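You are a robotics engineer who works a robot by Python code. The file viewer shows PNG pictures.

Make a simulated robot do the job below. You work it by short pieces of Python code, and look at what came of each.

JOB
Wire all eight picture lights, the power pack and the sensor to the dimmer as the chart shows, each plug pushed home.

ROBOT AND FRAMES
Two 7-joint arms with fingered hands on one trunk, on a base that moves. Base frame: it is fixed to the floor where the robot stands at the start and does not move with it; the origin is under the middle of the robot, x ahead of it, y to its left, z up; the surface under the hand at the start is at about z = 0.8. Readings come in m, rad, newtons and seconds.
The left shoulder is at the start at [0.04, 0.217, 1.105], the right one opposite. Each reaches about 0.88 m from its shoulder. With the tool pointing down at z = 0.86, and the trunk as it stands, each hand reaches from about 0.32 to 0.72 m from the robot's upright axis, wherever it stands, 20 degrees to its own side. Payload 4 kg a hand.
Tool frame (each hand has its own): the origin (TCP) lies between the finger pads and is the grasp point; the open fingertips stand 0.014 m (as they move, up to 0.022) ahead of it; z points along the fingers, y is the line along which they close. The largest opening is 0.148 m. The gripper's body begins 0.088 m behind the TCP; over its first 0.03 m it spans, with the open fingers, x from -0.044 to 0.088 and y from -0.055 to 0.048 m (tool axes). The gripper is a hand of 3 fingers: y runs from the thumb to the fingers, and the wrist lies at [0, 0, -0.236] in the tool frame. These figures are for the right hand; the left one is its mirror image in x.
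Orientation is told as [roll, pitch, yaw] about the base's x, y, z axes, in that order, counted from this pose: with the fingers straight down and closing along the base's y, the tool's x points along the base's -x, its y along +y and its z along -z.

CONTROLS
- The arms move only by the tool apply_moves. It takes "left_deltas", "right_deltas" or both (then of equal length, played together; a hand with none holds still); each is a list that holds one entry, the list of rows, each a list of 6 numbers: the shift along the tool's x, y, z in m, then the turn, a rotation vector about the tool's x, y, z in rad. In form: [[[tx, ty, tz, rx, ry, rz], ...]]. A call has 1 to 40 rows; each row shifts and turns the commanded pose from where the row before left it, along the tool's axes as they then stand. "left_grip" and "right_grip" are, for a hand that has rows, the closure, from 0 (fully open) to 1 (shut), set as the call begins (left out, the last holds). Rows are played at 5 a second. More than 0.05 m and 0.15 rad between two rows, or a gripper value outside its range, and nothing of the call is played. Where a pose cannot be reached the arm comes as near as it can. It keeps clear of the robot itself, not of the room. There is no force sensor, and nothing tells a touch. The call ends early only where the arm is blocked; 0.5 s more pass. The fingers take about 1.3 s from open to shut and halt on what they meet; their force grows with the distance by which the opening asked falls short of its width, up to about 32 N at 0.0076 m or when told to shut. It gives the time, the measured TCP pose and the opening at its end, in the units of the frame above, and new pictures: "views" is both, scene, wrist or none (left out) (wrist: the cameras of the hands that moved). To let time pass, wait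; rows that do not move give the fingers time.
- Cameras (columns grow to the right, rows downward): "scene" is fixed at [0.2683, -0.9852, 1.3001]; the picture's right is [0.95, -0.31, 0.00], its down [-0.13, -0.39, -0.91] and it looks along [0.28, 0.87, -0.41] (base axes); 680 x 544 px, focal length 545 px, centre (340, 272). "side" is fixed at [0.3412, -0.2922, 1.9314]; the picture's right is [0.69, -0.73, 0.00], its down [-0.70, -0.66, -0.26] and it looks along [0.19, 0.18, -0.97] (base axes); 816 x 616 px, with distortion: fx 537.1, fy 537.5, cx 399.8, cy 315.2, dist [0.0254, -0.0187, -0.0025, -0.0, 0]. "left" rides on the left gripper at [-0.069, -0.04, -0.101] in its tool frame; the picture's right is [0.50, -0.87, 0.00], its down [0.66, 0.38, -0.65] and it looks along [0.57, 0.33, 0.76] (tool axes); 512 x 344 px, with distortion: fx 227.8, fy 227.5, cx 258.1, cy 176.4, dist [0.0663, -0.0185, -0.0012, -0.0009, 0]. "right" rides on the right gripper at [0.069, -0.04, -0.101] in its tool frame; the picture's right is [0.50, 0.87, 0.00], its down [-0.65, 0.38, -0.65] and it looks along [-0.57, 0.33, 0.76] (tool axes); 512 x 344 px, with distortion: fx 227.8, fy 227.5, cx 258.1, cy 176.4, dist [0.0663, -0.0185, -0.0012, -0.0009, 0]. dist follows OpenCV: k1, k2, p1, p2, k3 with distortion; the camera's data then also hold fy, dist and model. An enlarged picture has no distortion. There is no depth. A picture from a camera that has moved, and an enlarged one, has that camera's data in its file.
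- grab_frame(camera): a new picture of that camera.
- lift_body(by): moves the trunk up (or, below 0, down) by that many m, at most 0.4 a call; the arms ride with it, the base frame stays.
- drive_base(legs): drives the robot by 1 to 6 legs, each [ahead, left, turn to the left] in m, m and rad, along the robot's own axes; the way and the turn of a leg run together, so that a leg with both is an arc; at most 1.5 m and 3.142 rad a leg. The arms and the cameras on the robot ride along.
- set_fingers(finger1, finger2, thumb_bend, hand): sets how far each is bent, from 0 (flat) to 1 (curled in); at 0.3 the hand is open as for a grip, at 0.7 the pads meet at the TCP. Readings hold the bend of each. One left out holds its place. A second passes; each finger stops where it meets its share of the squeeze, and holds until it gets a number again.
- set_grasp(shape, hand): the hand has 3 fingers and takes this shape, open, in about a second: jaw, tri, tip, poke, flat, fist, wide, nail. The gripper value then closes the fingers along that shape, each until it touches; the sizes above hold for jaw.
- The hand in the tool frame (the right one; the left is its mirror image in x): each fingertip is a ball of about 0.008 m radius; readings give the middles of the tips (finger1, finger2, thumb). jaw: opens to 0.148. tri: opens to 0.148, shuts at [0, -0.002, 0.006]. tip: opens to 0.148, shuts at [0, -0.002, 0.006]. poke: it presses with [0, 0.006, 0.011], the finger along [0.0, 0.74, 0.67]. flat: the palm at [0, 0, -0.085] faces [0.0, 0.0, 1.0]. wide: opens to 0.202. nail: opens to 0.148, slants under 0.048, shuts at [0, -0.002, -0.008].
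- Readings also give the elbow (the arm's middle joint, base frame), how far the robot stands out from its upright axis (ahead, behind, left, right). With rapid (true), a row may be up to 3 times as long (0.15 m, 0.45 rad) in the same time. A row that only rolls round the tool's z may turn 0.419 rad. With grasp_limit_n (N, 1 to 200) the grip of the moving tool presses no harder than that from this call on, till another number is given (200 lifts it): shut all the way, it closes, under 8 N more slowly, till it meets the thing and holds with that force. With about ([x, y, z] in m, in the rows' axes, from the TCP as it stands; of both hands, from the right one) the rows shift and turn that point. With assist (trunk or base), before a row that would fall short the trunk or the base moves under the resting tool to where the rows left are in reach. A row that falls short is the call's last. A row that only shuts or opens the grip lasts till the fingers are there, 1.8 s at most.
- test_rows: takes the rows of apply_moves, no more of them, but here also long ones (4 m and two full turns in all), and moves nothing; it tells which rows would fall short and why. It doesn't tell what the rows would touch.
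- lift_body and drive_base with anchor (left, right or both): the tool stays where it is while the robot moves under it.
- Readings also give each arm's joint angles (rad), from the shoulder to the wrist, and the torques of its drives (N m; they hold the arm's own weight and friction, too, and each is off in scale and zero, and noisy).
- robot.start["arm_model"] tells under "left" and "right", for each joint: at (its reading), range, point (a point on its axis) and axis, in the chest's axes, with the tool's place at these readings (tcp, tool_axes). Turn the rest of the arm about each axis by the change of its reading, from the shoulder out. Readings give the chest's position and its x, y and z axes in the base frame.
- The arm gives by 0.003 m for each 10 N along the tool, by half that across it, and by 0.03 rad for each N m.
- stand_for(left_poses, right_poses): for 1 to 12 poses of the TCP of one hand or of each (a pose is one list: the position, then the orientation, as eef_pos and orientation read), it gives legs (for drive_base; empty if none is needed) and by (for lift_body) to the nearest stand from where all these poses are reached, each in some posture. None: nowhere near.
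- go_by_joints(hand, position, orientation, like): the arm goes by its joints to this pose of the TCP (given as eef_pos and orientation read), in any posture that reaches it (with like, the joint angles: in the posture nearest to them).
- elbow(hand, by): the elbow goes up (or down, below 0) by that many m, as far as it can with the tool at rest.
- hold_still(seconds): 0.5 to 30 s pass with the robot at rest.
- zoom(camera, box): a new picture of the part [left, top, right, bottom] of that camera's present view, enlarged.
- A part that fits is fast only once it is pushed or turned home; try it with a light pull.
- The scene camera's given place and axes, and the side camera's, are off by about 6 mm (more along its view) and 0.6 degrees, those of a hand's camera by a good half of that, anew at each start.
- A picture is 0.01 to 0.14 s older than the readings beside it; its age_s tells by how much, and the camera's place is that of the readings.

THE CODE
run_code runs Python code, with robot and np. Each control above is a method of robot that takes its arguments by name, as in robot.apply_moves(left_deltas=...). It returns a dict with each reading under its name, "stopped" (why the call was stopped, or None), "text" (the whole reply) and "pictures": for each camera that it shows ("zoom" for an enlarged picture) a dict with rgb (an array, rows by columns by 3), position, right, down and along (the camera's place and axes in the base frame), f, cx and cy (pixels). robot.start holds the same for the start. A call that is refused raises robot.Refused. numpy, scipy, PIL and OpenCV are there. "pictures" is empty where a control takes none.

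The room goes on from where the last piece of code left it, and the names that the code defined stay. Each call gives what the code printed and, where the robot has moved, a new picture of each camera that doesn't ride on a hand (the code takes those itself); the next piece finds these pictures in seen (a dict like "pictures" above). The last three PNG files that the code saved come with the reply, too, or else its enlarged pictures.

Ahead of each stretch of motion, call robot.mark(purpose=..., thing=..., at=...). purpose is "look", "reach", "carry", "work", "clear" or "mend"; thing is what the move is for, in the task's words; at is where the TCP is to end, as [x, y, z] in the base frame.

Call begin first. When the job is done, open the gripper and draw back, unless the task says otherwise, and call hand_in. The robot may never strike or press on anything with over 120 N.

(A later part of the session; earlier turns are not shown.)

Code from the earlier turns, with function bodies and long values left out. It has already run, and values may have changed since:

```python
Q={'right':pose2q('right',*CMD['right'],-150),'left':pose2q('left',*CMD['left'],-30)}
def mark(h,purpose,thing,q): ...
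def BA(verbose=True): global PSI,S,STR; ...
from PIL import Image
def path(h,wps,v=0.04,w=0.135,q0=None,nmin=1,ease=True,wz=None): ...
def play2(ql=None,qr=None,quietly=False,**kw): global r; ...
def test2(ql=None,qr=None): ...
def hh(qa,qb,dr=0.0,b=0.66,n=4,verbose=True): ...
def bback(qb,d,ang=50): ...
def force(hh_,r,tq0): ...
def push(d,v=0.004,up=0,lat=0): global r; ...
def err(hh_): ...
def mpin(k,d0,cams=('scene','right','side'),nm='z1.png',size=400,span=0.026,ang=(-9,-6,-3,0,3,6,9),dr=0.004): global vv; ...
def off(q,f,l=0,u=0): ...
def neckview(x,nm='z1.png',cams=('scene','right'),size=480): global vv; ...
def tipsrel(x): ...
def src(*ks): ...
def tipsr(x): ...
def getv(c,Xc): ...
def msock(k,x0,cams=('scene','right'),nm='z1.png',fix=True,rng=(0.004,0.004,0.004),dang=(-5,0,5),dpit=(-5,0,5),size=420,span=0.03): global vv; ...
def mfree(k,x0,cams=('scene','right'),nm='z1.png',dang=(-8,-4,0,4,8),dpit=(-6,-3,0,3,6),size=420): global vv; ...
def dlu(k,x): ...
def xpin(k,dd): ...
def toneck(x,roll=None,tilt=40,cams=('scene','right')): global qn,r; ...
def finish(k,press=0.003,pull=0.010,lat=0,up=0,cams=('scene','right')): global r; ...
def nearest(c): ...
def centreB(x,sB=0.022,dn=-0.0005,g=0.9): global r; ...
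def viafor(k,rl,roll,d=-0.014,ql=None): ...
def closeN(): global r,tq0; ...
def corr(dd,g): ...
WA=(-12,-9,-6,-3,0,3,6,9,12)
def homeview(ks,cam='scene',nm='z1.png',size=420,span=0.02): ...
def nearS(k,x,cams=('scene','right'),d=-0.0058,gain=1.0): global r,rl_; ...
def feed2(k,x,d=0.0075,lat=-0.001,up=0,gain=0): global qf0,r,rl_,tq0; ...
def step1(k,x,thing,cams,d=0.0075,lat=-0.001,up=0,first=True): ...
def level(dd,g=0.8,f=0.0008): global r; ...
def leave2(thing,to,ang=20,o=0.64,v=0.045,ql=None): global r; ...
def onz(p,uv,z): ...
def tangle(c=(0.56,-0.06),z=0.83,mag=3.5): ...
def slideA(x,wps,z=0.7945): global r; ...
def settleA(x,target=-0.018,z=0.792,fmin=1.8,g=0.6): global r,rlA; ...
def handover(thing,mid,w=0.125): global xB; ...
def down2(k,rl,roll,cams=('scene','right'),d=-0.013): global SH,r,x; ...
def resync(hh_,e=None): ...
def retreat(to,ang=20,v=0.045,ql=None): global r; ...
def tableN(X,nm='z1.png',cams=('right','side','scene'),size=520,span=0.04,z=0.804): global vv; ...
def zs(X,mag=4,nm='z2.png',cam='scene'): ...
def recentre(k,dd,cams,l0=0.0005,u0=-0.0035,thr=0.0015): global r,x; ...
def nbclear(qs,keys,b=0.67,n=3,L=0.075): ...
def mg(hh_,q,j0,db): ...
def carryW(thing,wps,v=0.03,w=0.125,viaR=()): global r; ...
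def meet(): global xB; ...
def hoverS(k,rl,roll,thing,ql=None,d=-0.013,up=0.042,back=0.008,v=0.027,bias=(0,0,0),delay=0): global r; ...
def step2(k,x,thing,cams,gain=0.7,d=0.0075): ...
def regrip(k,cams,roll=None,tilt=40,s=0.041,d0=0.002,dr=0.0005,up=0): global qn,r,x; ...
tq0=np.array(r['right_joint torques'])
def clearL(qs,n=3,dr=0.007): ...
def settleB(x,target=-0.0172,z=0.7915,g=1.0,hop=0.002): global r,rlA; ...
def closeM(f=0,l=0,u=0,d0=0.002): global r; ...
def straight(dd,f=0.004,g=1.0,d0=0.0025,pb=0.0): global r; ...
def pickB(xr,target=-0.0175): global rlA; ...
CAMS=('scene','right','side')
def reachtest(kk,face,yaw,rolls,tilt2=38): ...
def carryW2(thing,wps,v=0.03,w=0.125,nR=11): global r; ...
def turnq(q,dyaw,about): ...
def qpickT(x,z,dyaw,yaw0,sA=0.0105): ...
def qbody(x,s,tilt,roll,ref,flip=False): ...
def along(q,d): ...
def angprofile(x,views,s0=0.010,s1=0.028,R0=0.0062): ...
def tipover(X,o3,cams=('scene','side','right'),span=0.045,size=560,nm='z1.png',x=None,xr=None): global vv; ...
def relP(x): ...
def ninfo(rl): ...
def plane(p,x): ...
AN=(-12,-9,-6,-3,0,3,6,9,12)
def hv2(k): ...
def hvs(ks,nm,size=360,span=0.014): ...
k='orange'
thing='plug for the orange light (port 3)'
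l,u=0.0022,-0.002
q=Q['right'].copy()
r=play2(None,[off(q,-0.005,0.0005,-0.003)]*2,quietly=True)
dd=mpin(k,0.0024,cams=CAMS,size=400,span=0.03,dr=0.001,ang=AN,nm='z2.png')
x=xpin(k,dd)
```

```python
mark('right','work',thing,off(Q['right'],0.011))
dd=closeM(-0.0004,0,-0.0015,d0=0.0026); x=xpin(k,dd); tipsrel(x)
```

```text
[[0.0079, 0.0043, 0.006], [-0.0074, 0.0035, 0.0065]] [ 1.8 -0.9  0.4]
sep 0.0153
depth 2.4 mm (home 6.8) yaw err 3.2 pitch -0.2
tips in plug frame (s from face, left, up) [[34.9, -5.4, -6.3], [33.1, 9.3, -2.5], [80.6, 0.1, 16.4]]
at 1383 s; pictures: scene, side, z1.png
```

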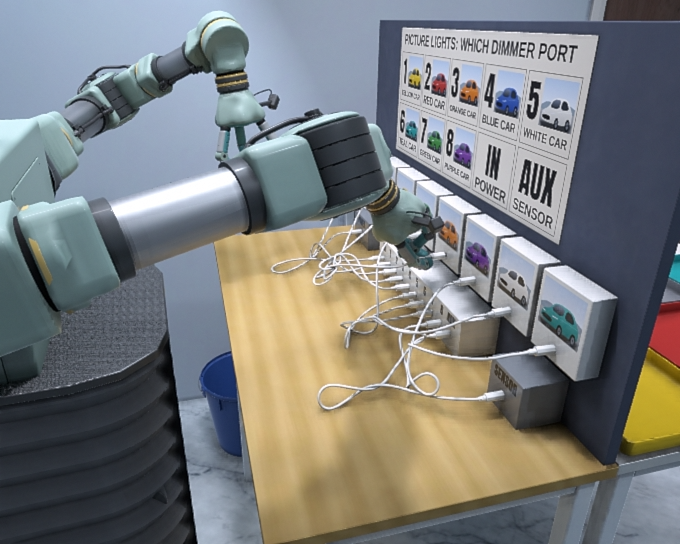

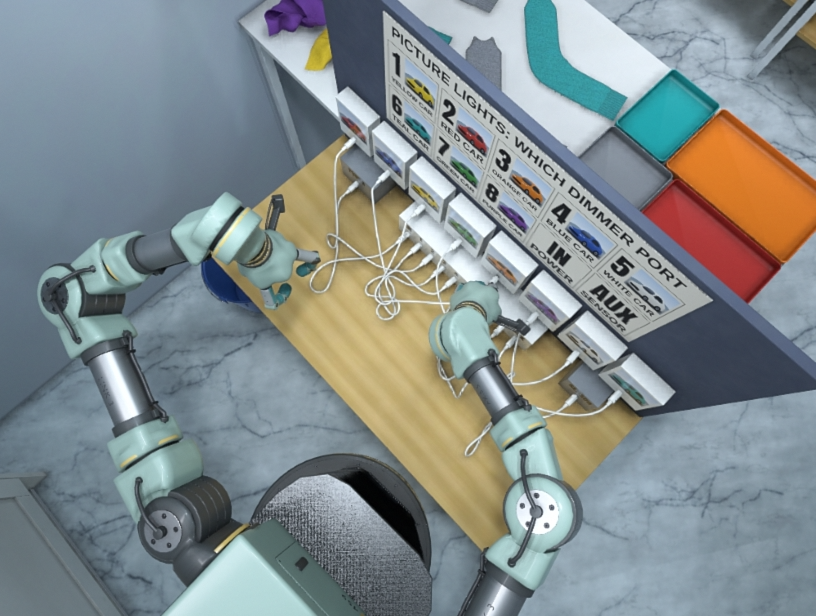

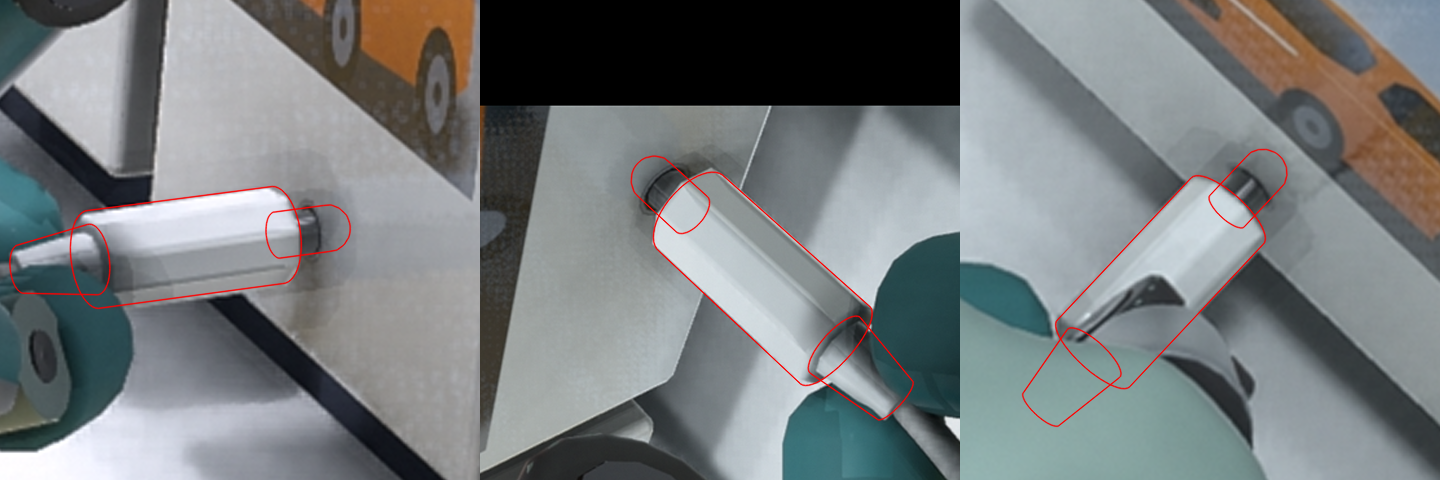

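```python
push(0.0075,v=0.003,up=-0.0005,lat=0.0006); dd=mpin(k,0.004,cams=CAMS,dr=0.002,ang=WA,size=480,span=0.03); tipsrel(xpin(k,dd))
```

```text
right t 1384.7 rows 5 err [-0.7 -4.5  2.7] [-6.  5. -1.] q [ 1.77 -0.14 -1.91  1.13 -2.22  1.17  1.3 ] [0.69, 0.68, 1.0]
[[0.008, 0.0047, 0.007], [-0.0091, 0.0046, 0.008]] F [ 7.  -2.1  2.7]
depth 4.5 mm (home 6.8) yaw err 1.5 pitch 4.1
tips in plug frame (s from face, left, up) [[29.8, -6.2, -11.2], [28.9, 10.5, -7.6], [77.2, -2.5, 7.8]]
at 1385 s; pictures: scene, side, z1.png
```

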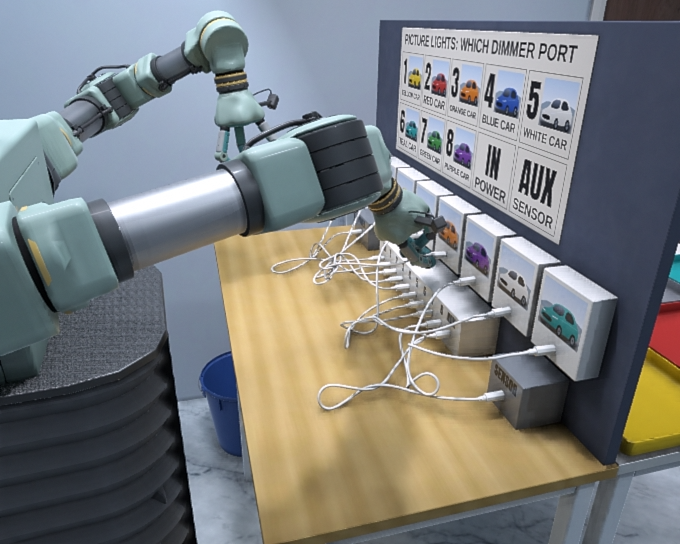

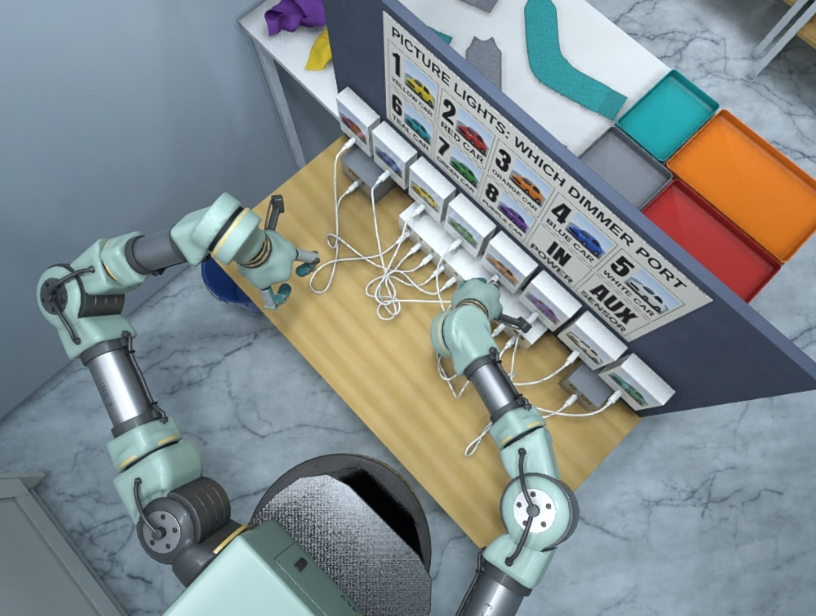

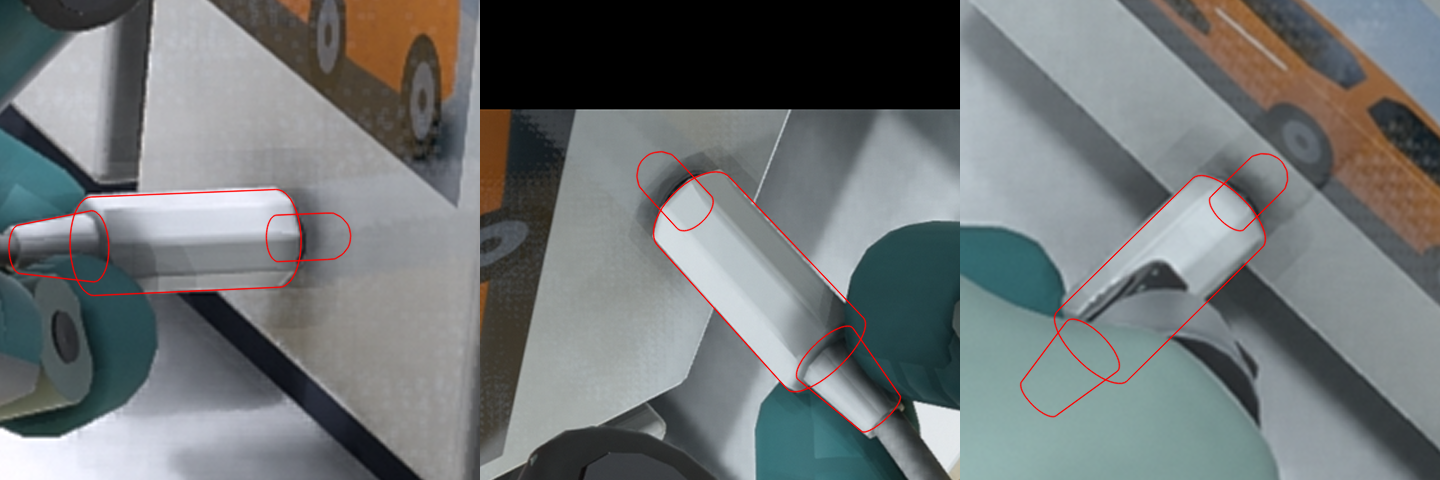

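```python
push(0.004,v=0.002,up=-0.0012,lat=0.0004); dd=mpin(k,0.006,cams=CAMS,dr=0.0015,ang=(-6,-3,0,3,6),size=480,span=0.03); tipsrel(xpin(k,dd))
```

```text
right t 1386.4 rows 4 err [ 3.2 -3.2  5.7] [-1.  6.  0.] q [ 1.76 -0.15 -1.91  1.1  -2.22  1.16  1.28] [0.68, 0.68, 1.0]
[[0.0086, 0.0074, 0.0069], [-0.0091, 0.0063, 0.0069]] F [ 2.  -1.1 -1. ]
depth 6.8 mm (home 6.8) yaw err 2.0 pitch 0.4
tips in plug frame (s from face, left, up) [[29.0, -5.2, -10.4], [27.6, 11.8, -5.5], [74.5, -1.7, 13.8]]
at 1386 s; pictures: scene, side, z1.png
```

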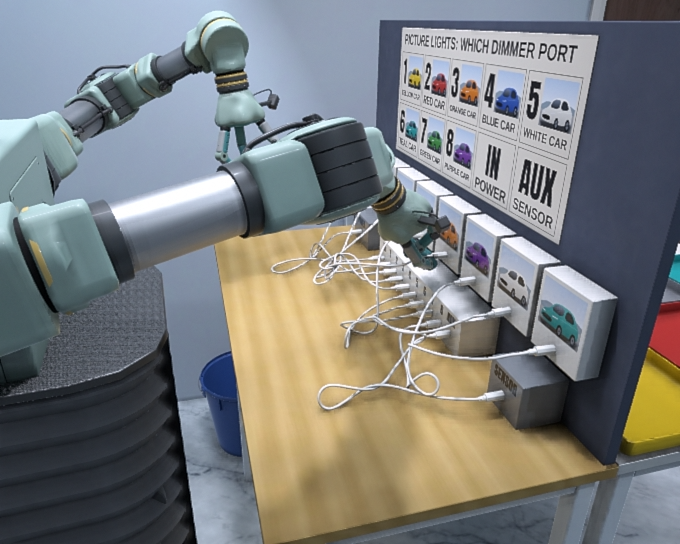

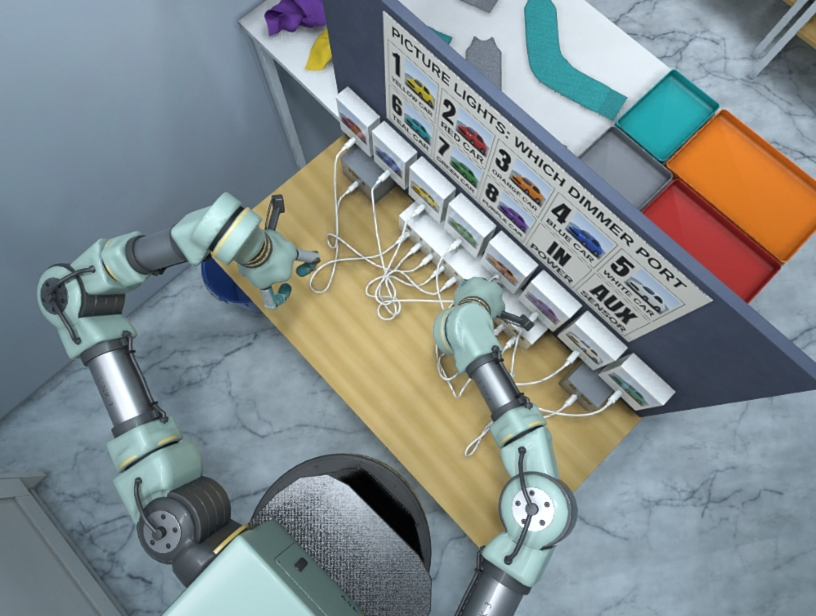

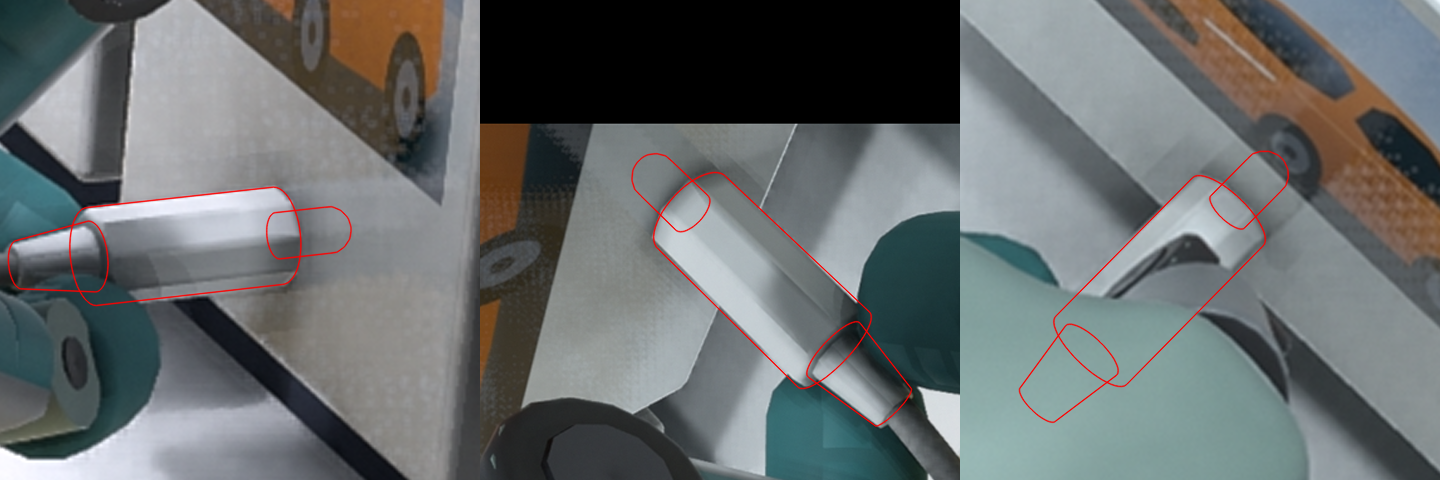

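```python
hvs(['orange','green','yellow','blue'],'z1.png'); hvs(['red','power','IN','1'],'z2.png'); hvs(['2','3','4','purple'],'z3.png')
```

```text
at 1386 s; pictures: z1.png, z2.png, z3.png
```

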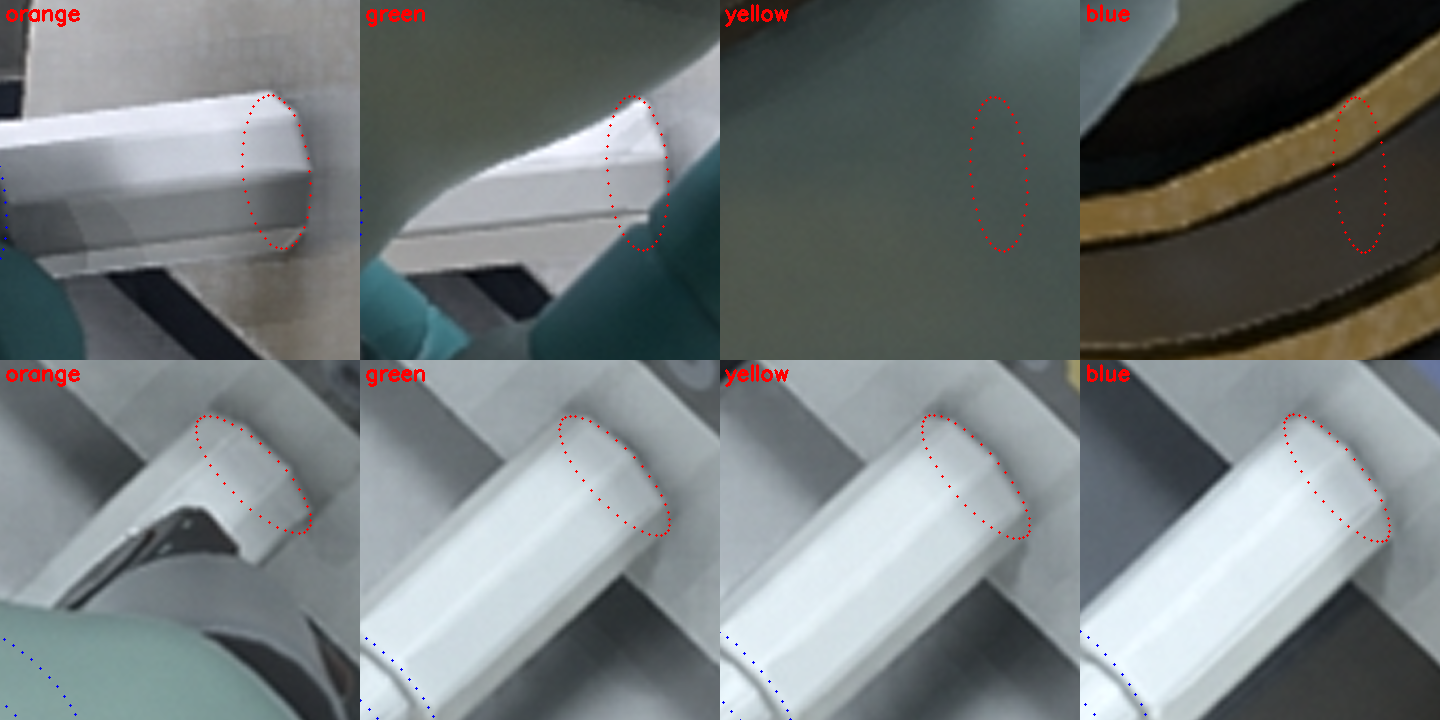

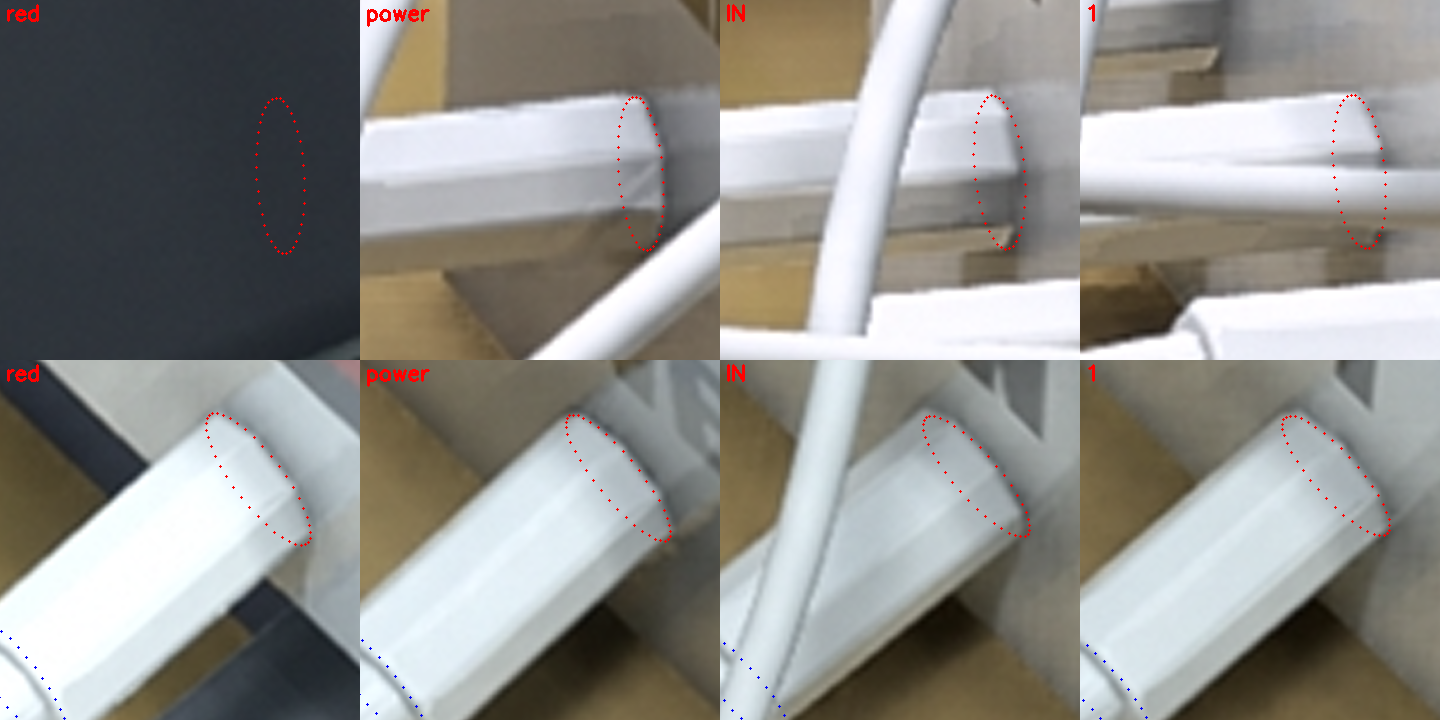

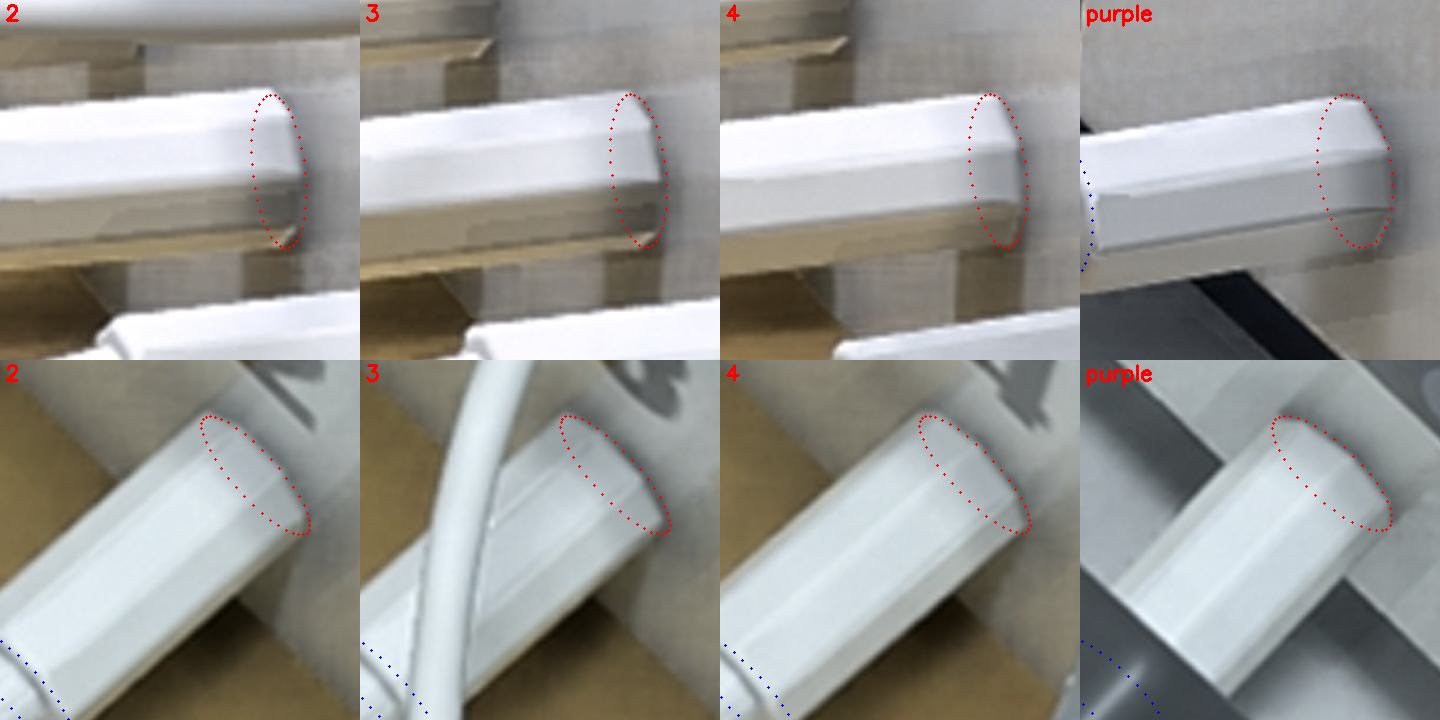

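```python
to=np.r_[0.47,-0.27,1.08,362,25,16,180]
q=Q['right'].copy(); ang=35; b=bback(q,0.04,ang=ang); m=np.r_[0.45*b[:2]+0.55*to[:2],0.4*b[2]+0.6*to[2],0.5*(b[3:]+to[3:])]
qs=np.vstack([[bback(q,0.012,ang=ang)],path('right',[b,m,to],q0=bback(q,0.012,ang=ang),v=0.04,w=0.13)]); t=test2(None,qs); print(t[:200],hh([Q['left']]*len(qs),qs,b=0.6,verbose=False))
if 'every row' in t:
    mark('right','clear',thing,to); r=robot.set_fingers(finger1=0.63,finger2=0.63,hand='right'); r=play2(None,qs)
    hvs(['orange','green','yellow','blue'],'z1.png'); hvs(['red','white','sensor','teal'],'z2.png')
```

```text
every row is in reach 0.03
right t 1389.9 rows 9 err [ 2.4 -2.6  3.6] [1. 5. 5.] q [ 2.19  0.24 -1.63  1.91 -1.87  1.46  1.34] [0.63, 0.63, 1.0]
at 1390 s; pictures: scene, side, z1.png, z2.png
```

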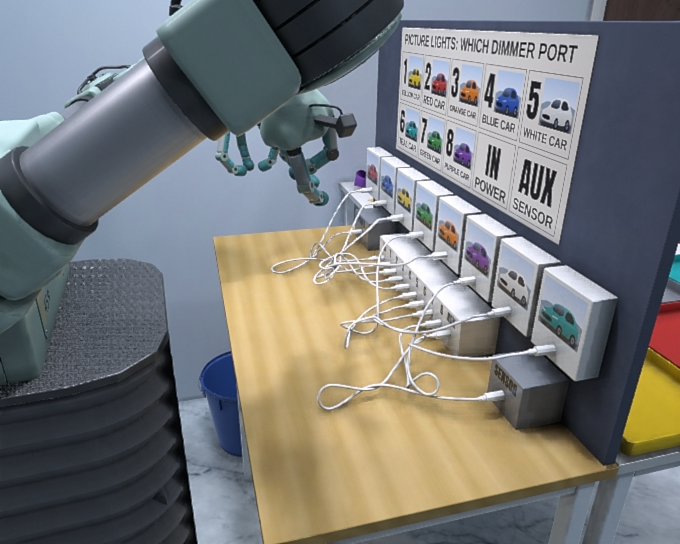

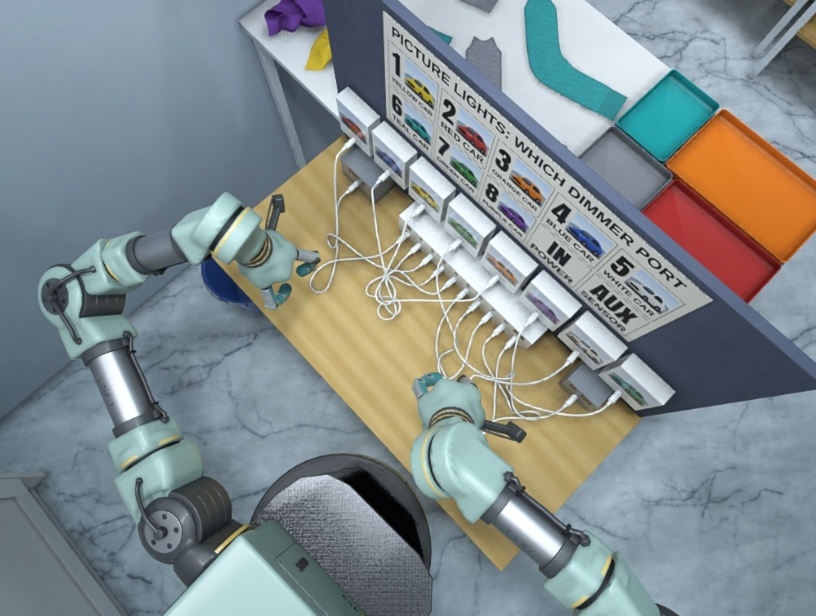

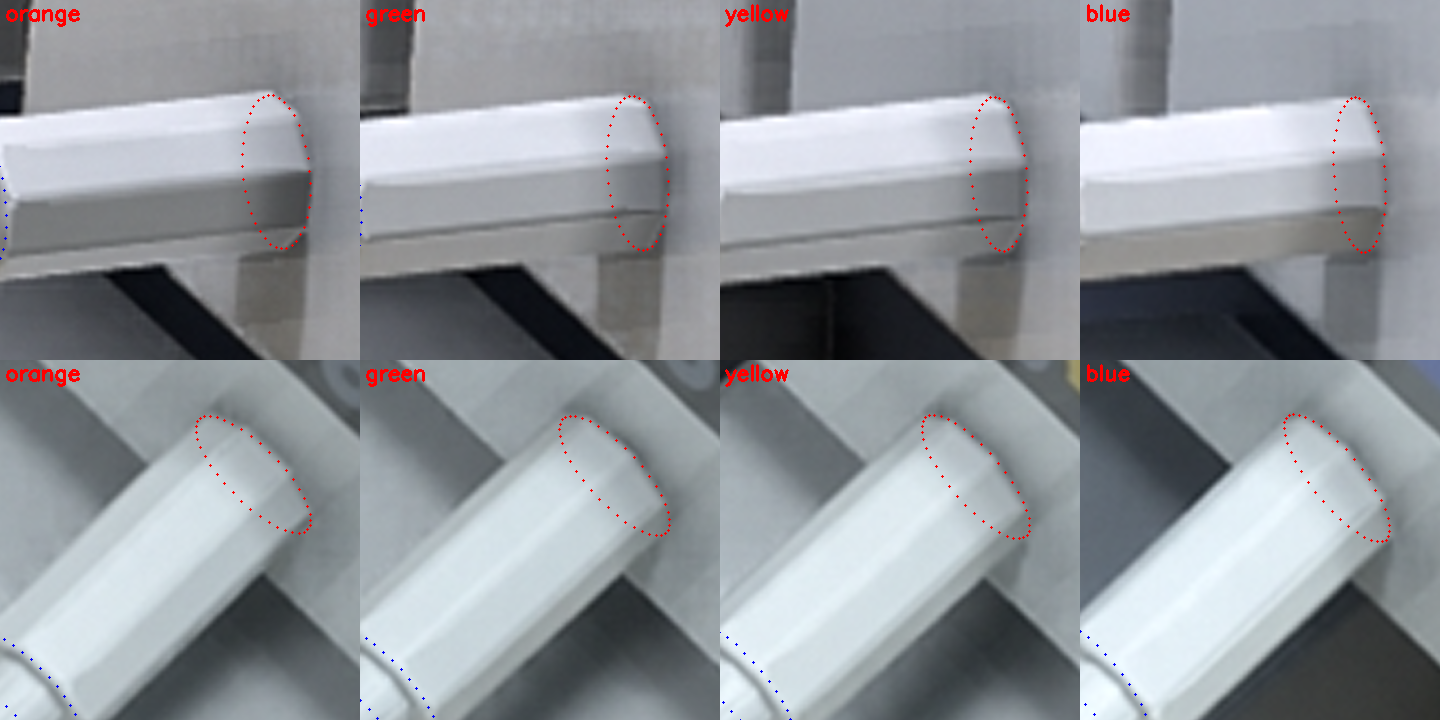

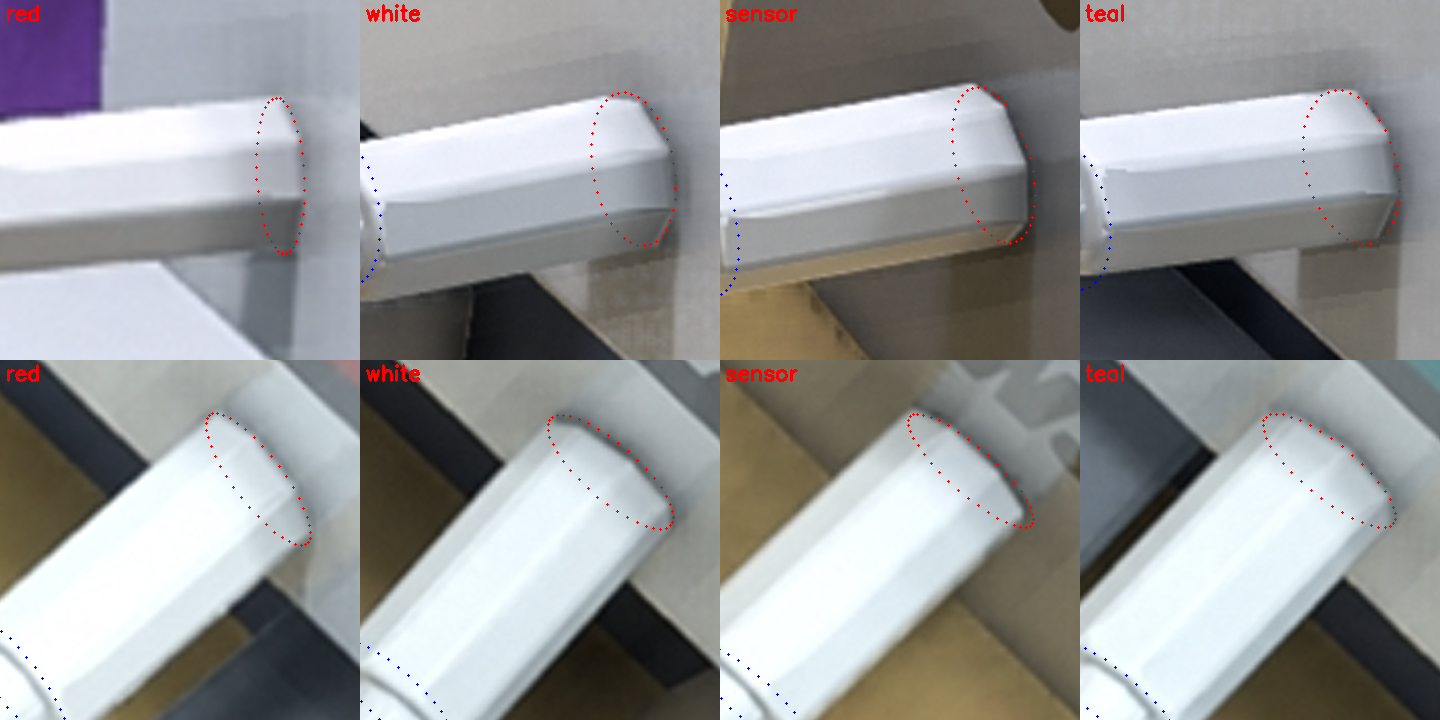

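```python
for kk in S:
    print(kk,end=': '); mpin(kk,0.0062,cams=('scene','side'),dr=0.0015,ang=(-6,-4,-2,0,2,4,6),size=300,span=0.03,nm='z3.png')
g=robot.zoom(camera='scene',box=[345,10,645,400]); Image.fromarray(g['pictures']['zoom']['rgb']).resize((1360,1088),Image.BICUBIC).save('z1.png')
g=robot.zoom(camera='side',box=[290,120,660,440]); Image.fromarray(g['pictures']['zoom']['rgb']).resize((1632,1224),Image.BICUBIC).save('z2.png')
```

```text
IN: depth 6.6 mm (home 6.8) yaw err -2.5 pitch 1.7
1: depth 6.5 mm (home 6.8) yaw err -0.4 pitch 2.7
2: depth 6.3 mm (home 6.8) yaw err -0.4 pitch 3.2
3: depth 6.5 mm (home 6.8) yaw err -0.8 pitch 1.4
4: depth 6.8 mm (home 6.8) yaw err -2.1 pitch 0.7
5: depth 6.3 mm (home 6.8) yaw err -0.1 pitch -0.8
6: depth 6.7 mm (home 6.8) yaw err -1.1 pitch -0.4
7: depth 6.8 mm (home 6.8) yaw err -0.2 pitch 0.6
8: depth 6.6 mm (home 6.8) yaw err 0.0 pitch -0.1
AUX: depth 7.0 mm (home 6.8) yaw err 1.1 pitch 1.2
red: depth 6.7 mm (home 6.8) yaw err 1.5 pitch 0.4
blue: depth 6.8 mm (home 6.8) yaw err 2.8 pitch -0.1
yellow: depth 6.7 mm (home 6.8) yaw err 1.3 pitch -1.0
green: depth 7.3 mm (home 6.8) yaw err 0.4 pitch -0.0
orange: depth 6.8 mm (home 6.8) yaw err 0.6 pitch 0.2
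purple: depth 6.9 mm (home 6.8) yaw err 1.2 pitch -2.0
white: depth 6.3 mm (home 6.8) yaw err 2.7 pitch -1.7
teal: depth 6.3 mm (home 6.8) yaw err -1.3 pitch 2.1
power: depth 7.0 mm (home 6.8) yaw err 2.6 pitch 1.2
sensor: depth 6.7 mm (home 6.8) yaw err -2.7 pitch -1.9
at 1390 s; pictures: z3.png, z1.png, z2.png
```

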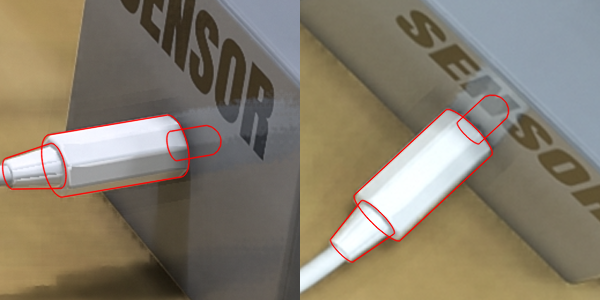

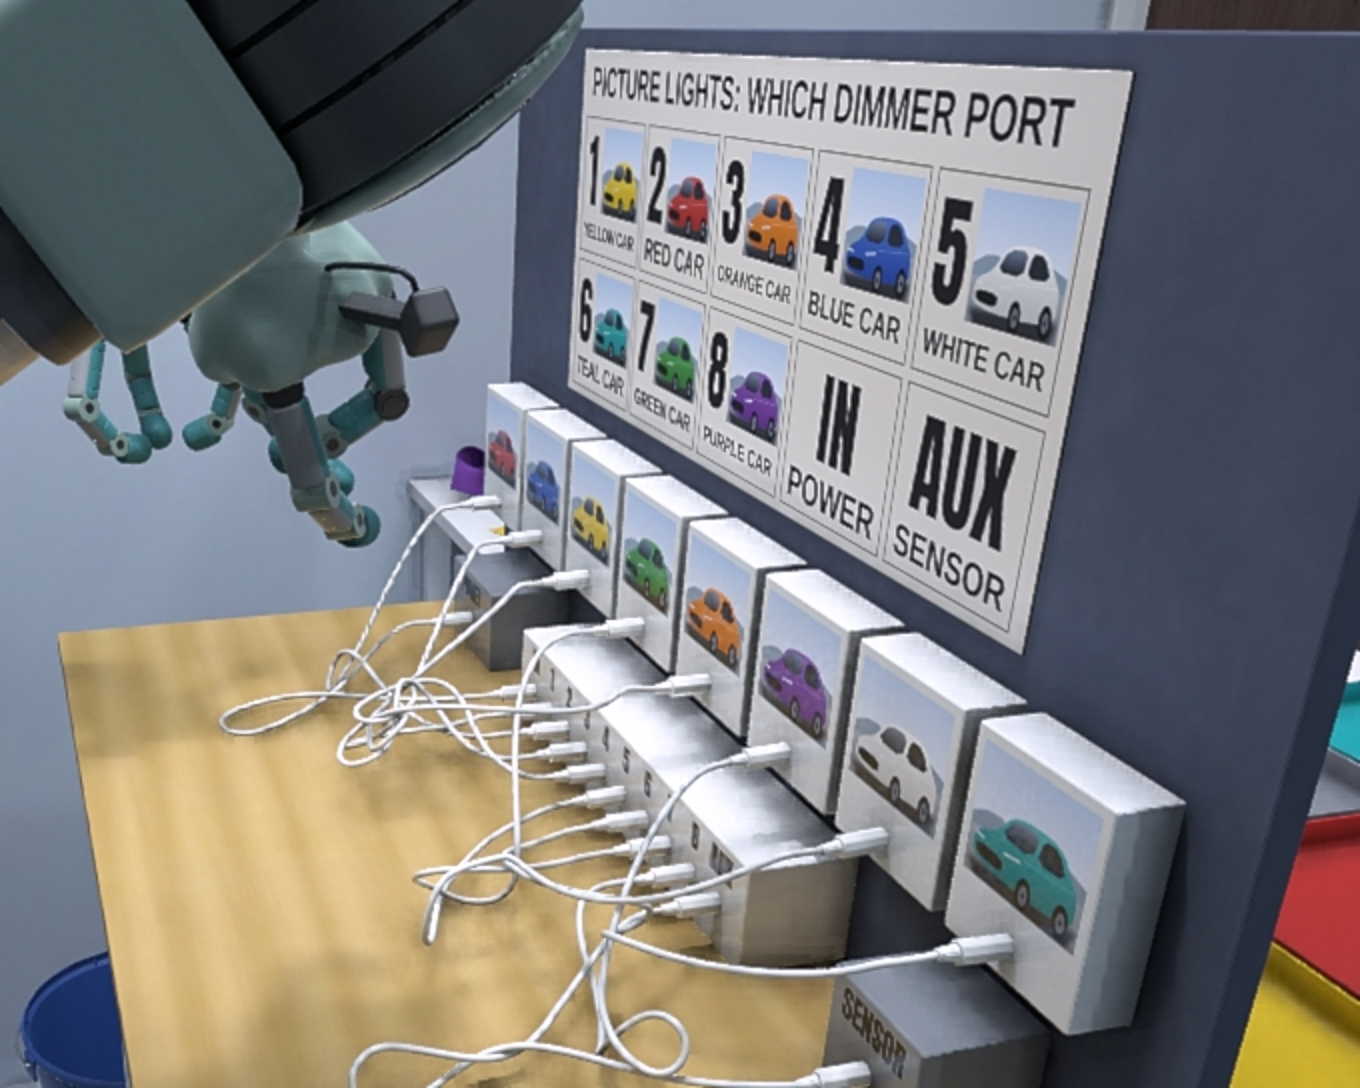

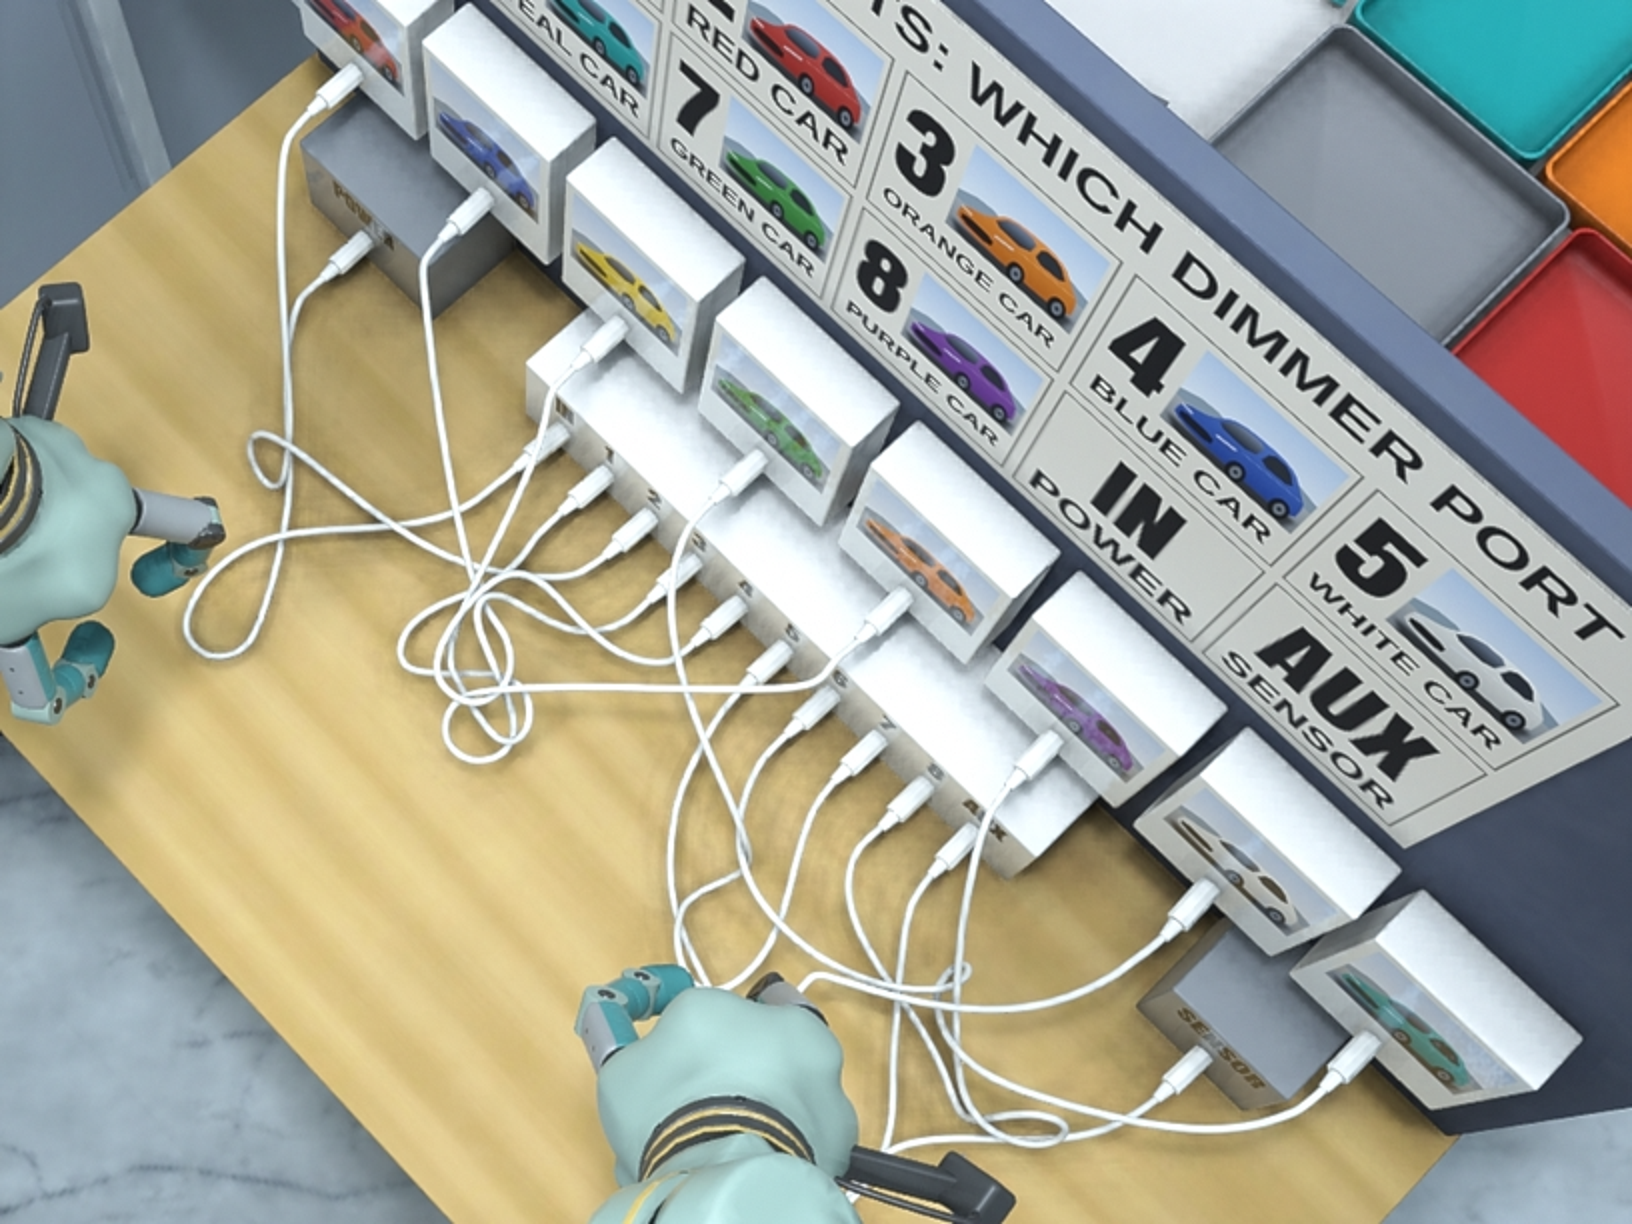

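```python
tl=Q['left']+np.r_[-0.03,0.01,0.02,0,0,0,0]; tr=Q['right']+np.r_[-0.04,-0.06,0.0,0,0,0,0]
ql=path('left',[tl],v=0.015,nmin=6); qr=path('right',[tr],v=0.015,nmin=6); t=test2(ql,qr); print(t[:200])
if 'every row' in t:
    mark('right','clear','both hands, job done',tr); r=play2(ql,qr,left_grip=0.0,right_grip=0.0); print(r['left_finger_gap'],r['right_finger_gap'])
hvs(['IN','1','2','3'],'z1.png',size=300); hvs(['4','5','6','7'],'z2.png',size=300); hvs(['8','AUX','power','purple'],'z3.png',size=300)
```

```text
every row is in reach
left t 1391.6 rows 6 err [-1.6  2.3  4.6] [-3. -5. -7.] q [ 1.99  1.35 -1.42  1.98 -2.18  2.38 -0.72] [0.3, 0.3, 0.3]
right t 1391.6 rows 6 err [ 1.8 -2.4  4.9] [1. 3. 6.] q [ 2.22  0.41 -1.6   2.14 -1.86  1.49  1.39] [0.3, 0.3, 0.3]
0.1476 0.147
at 1392 s; pictures: scene, side, z1.png, z2.png, z3.png
```

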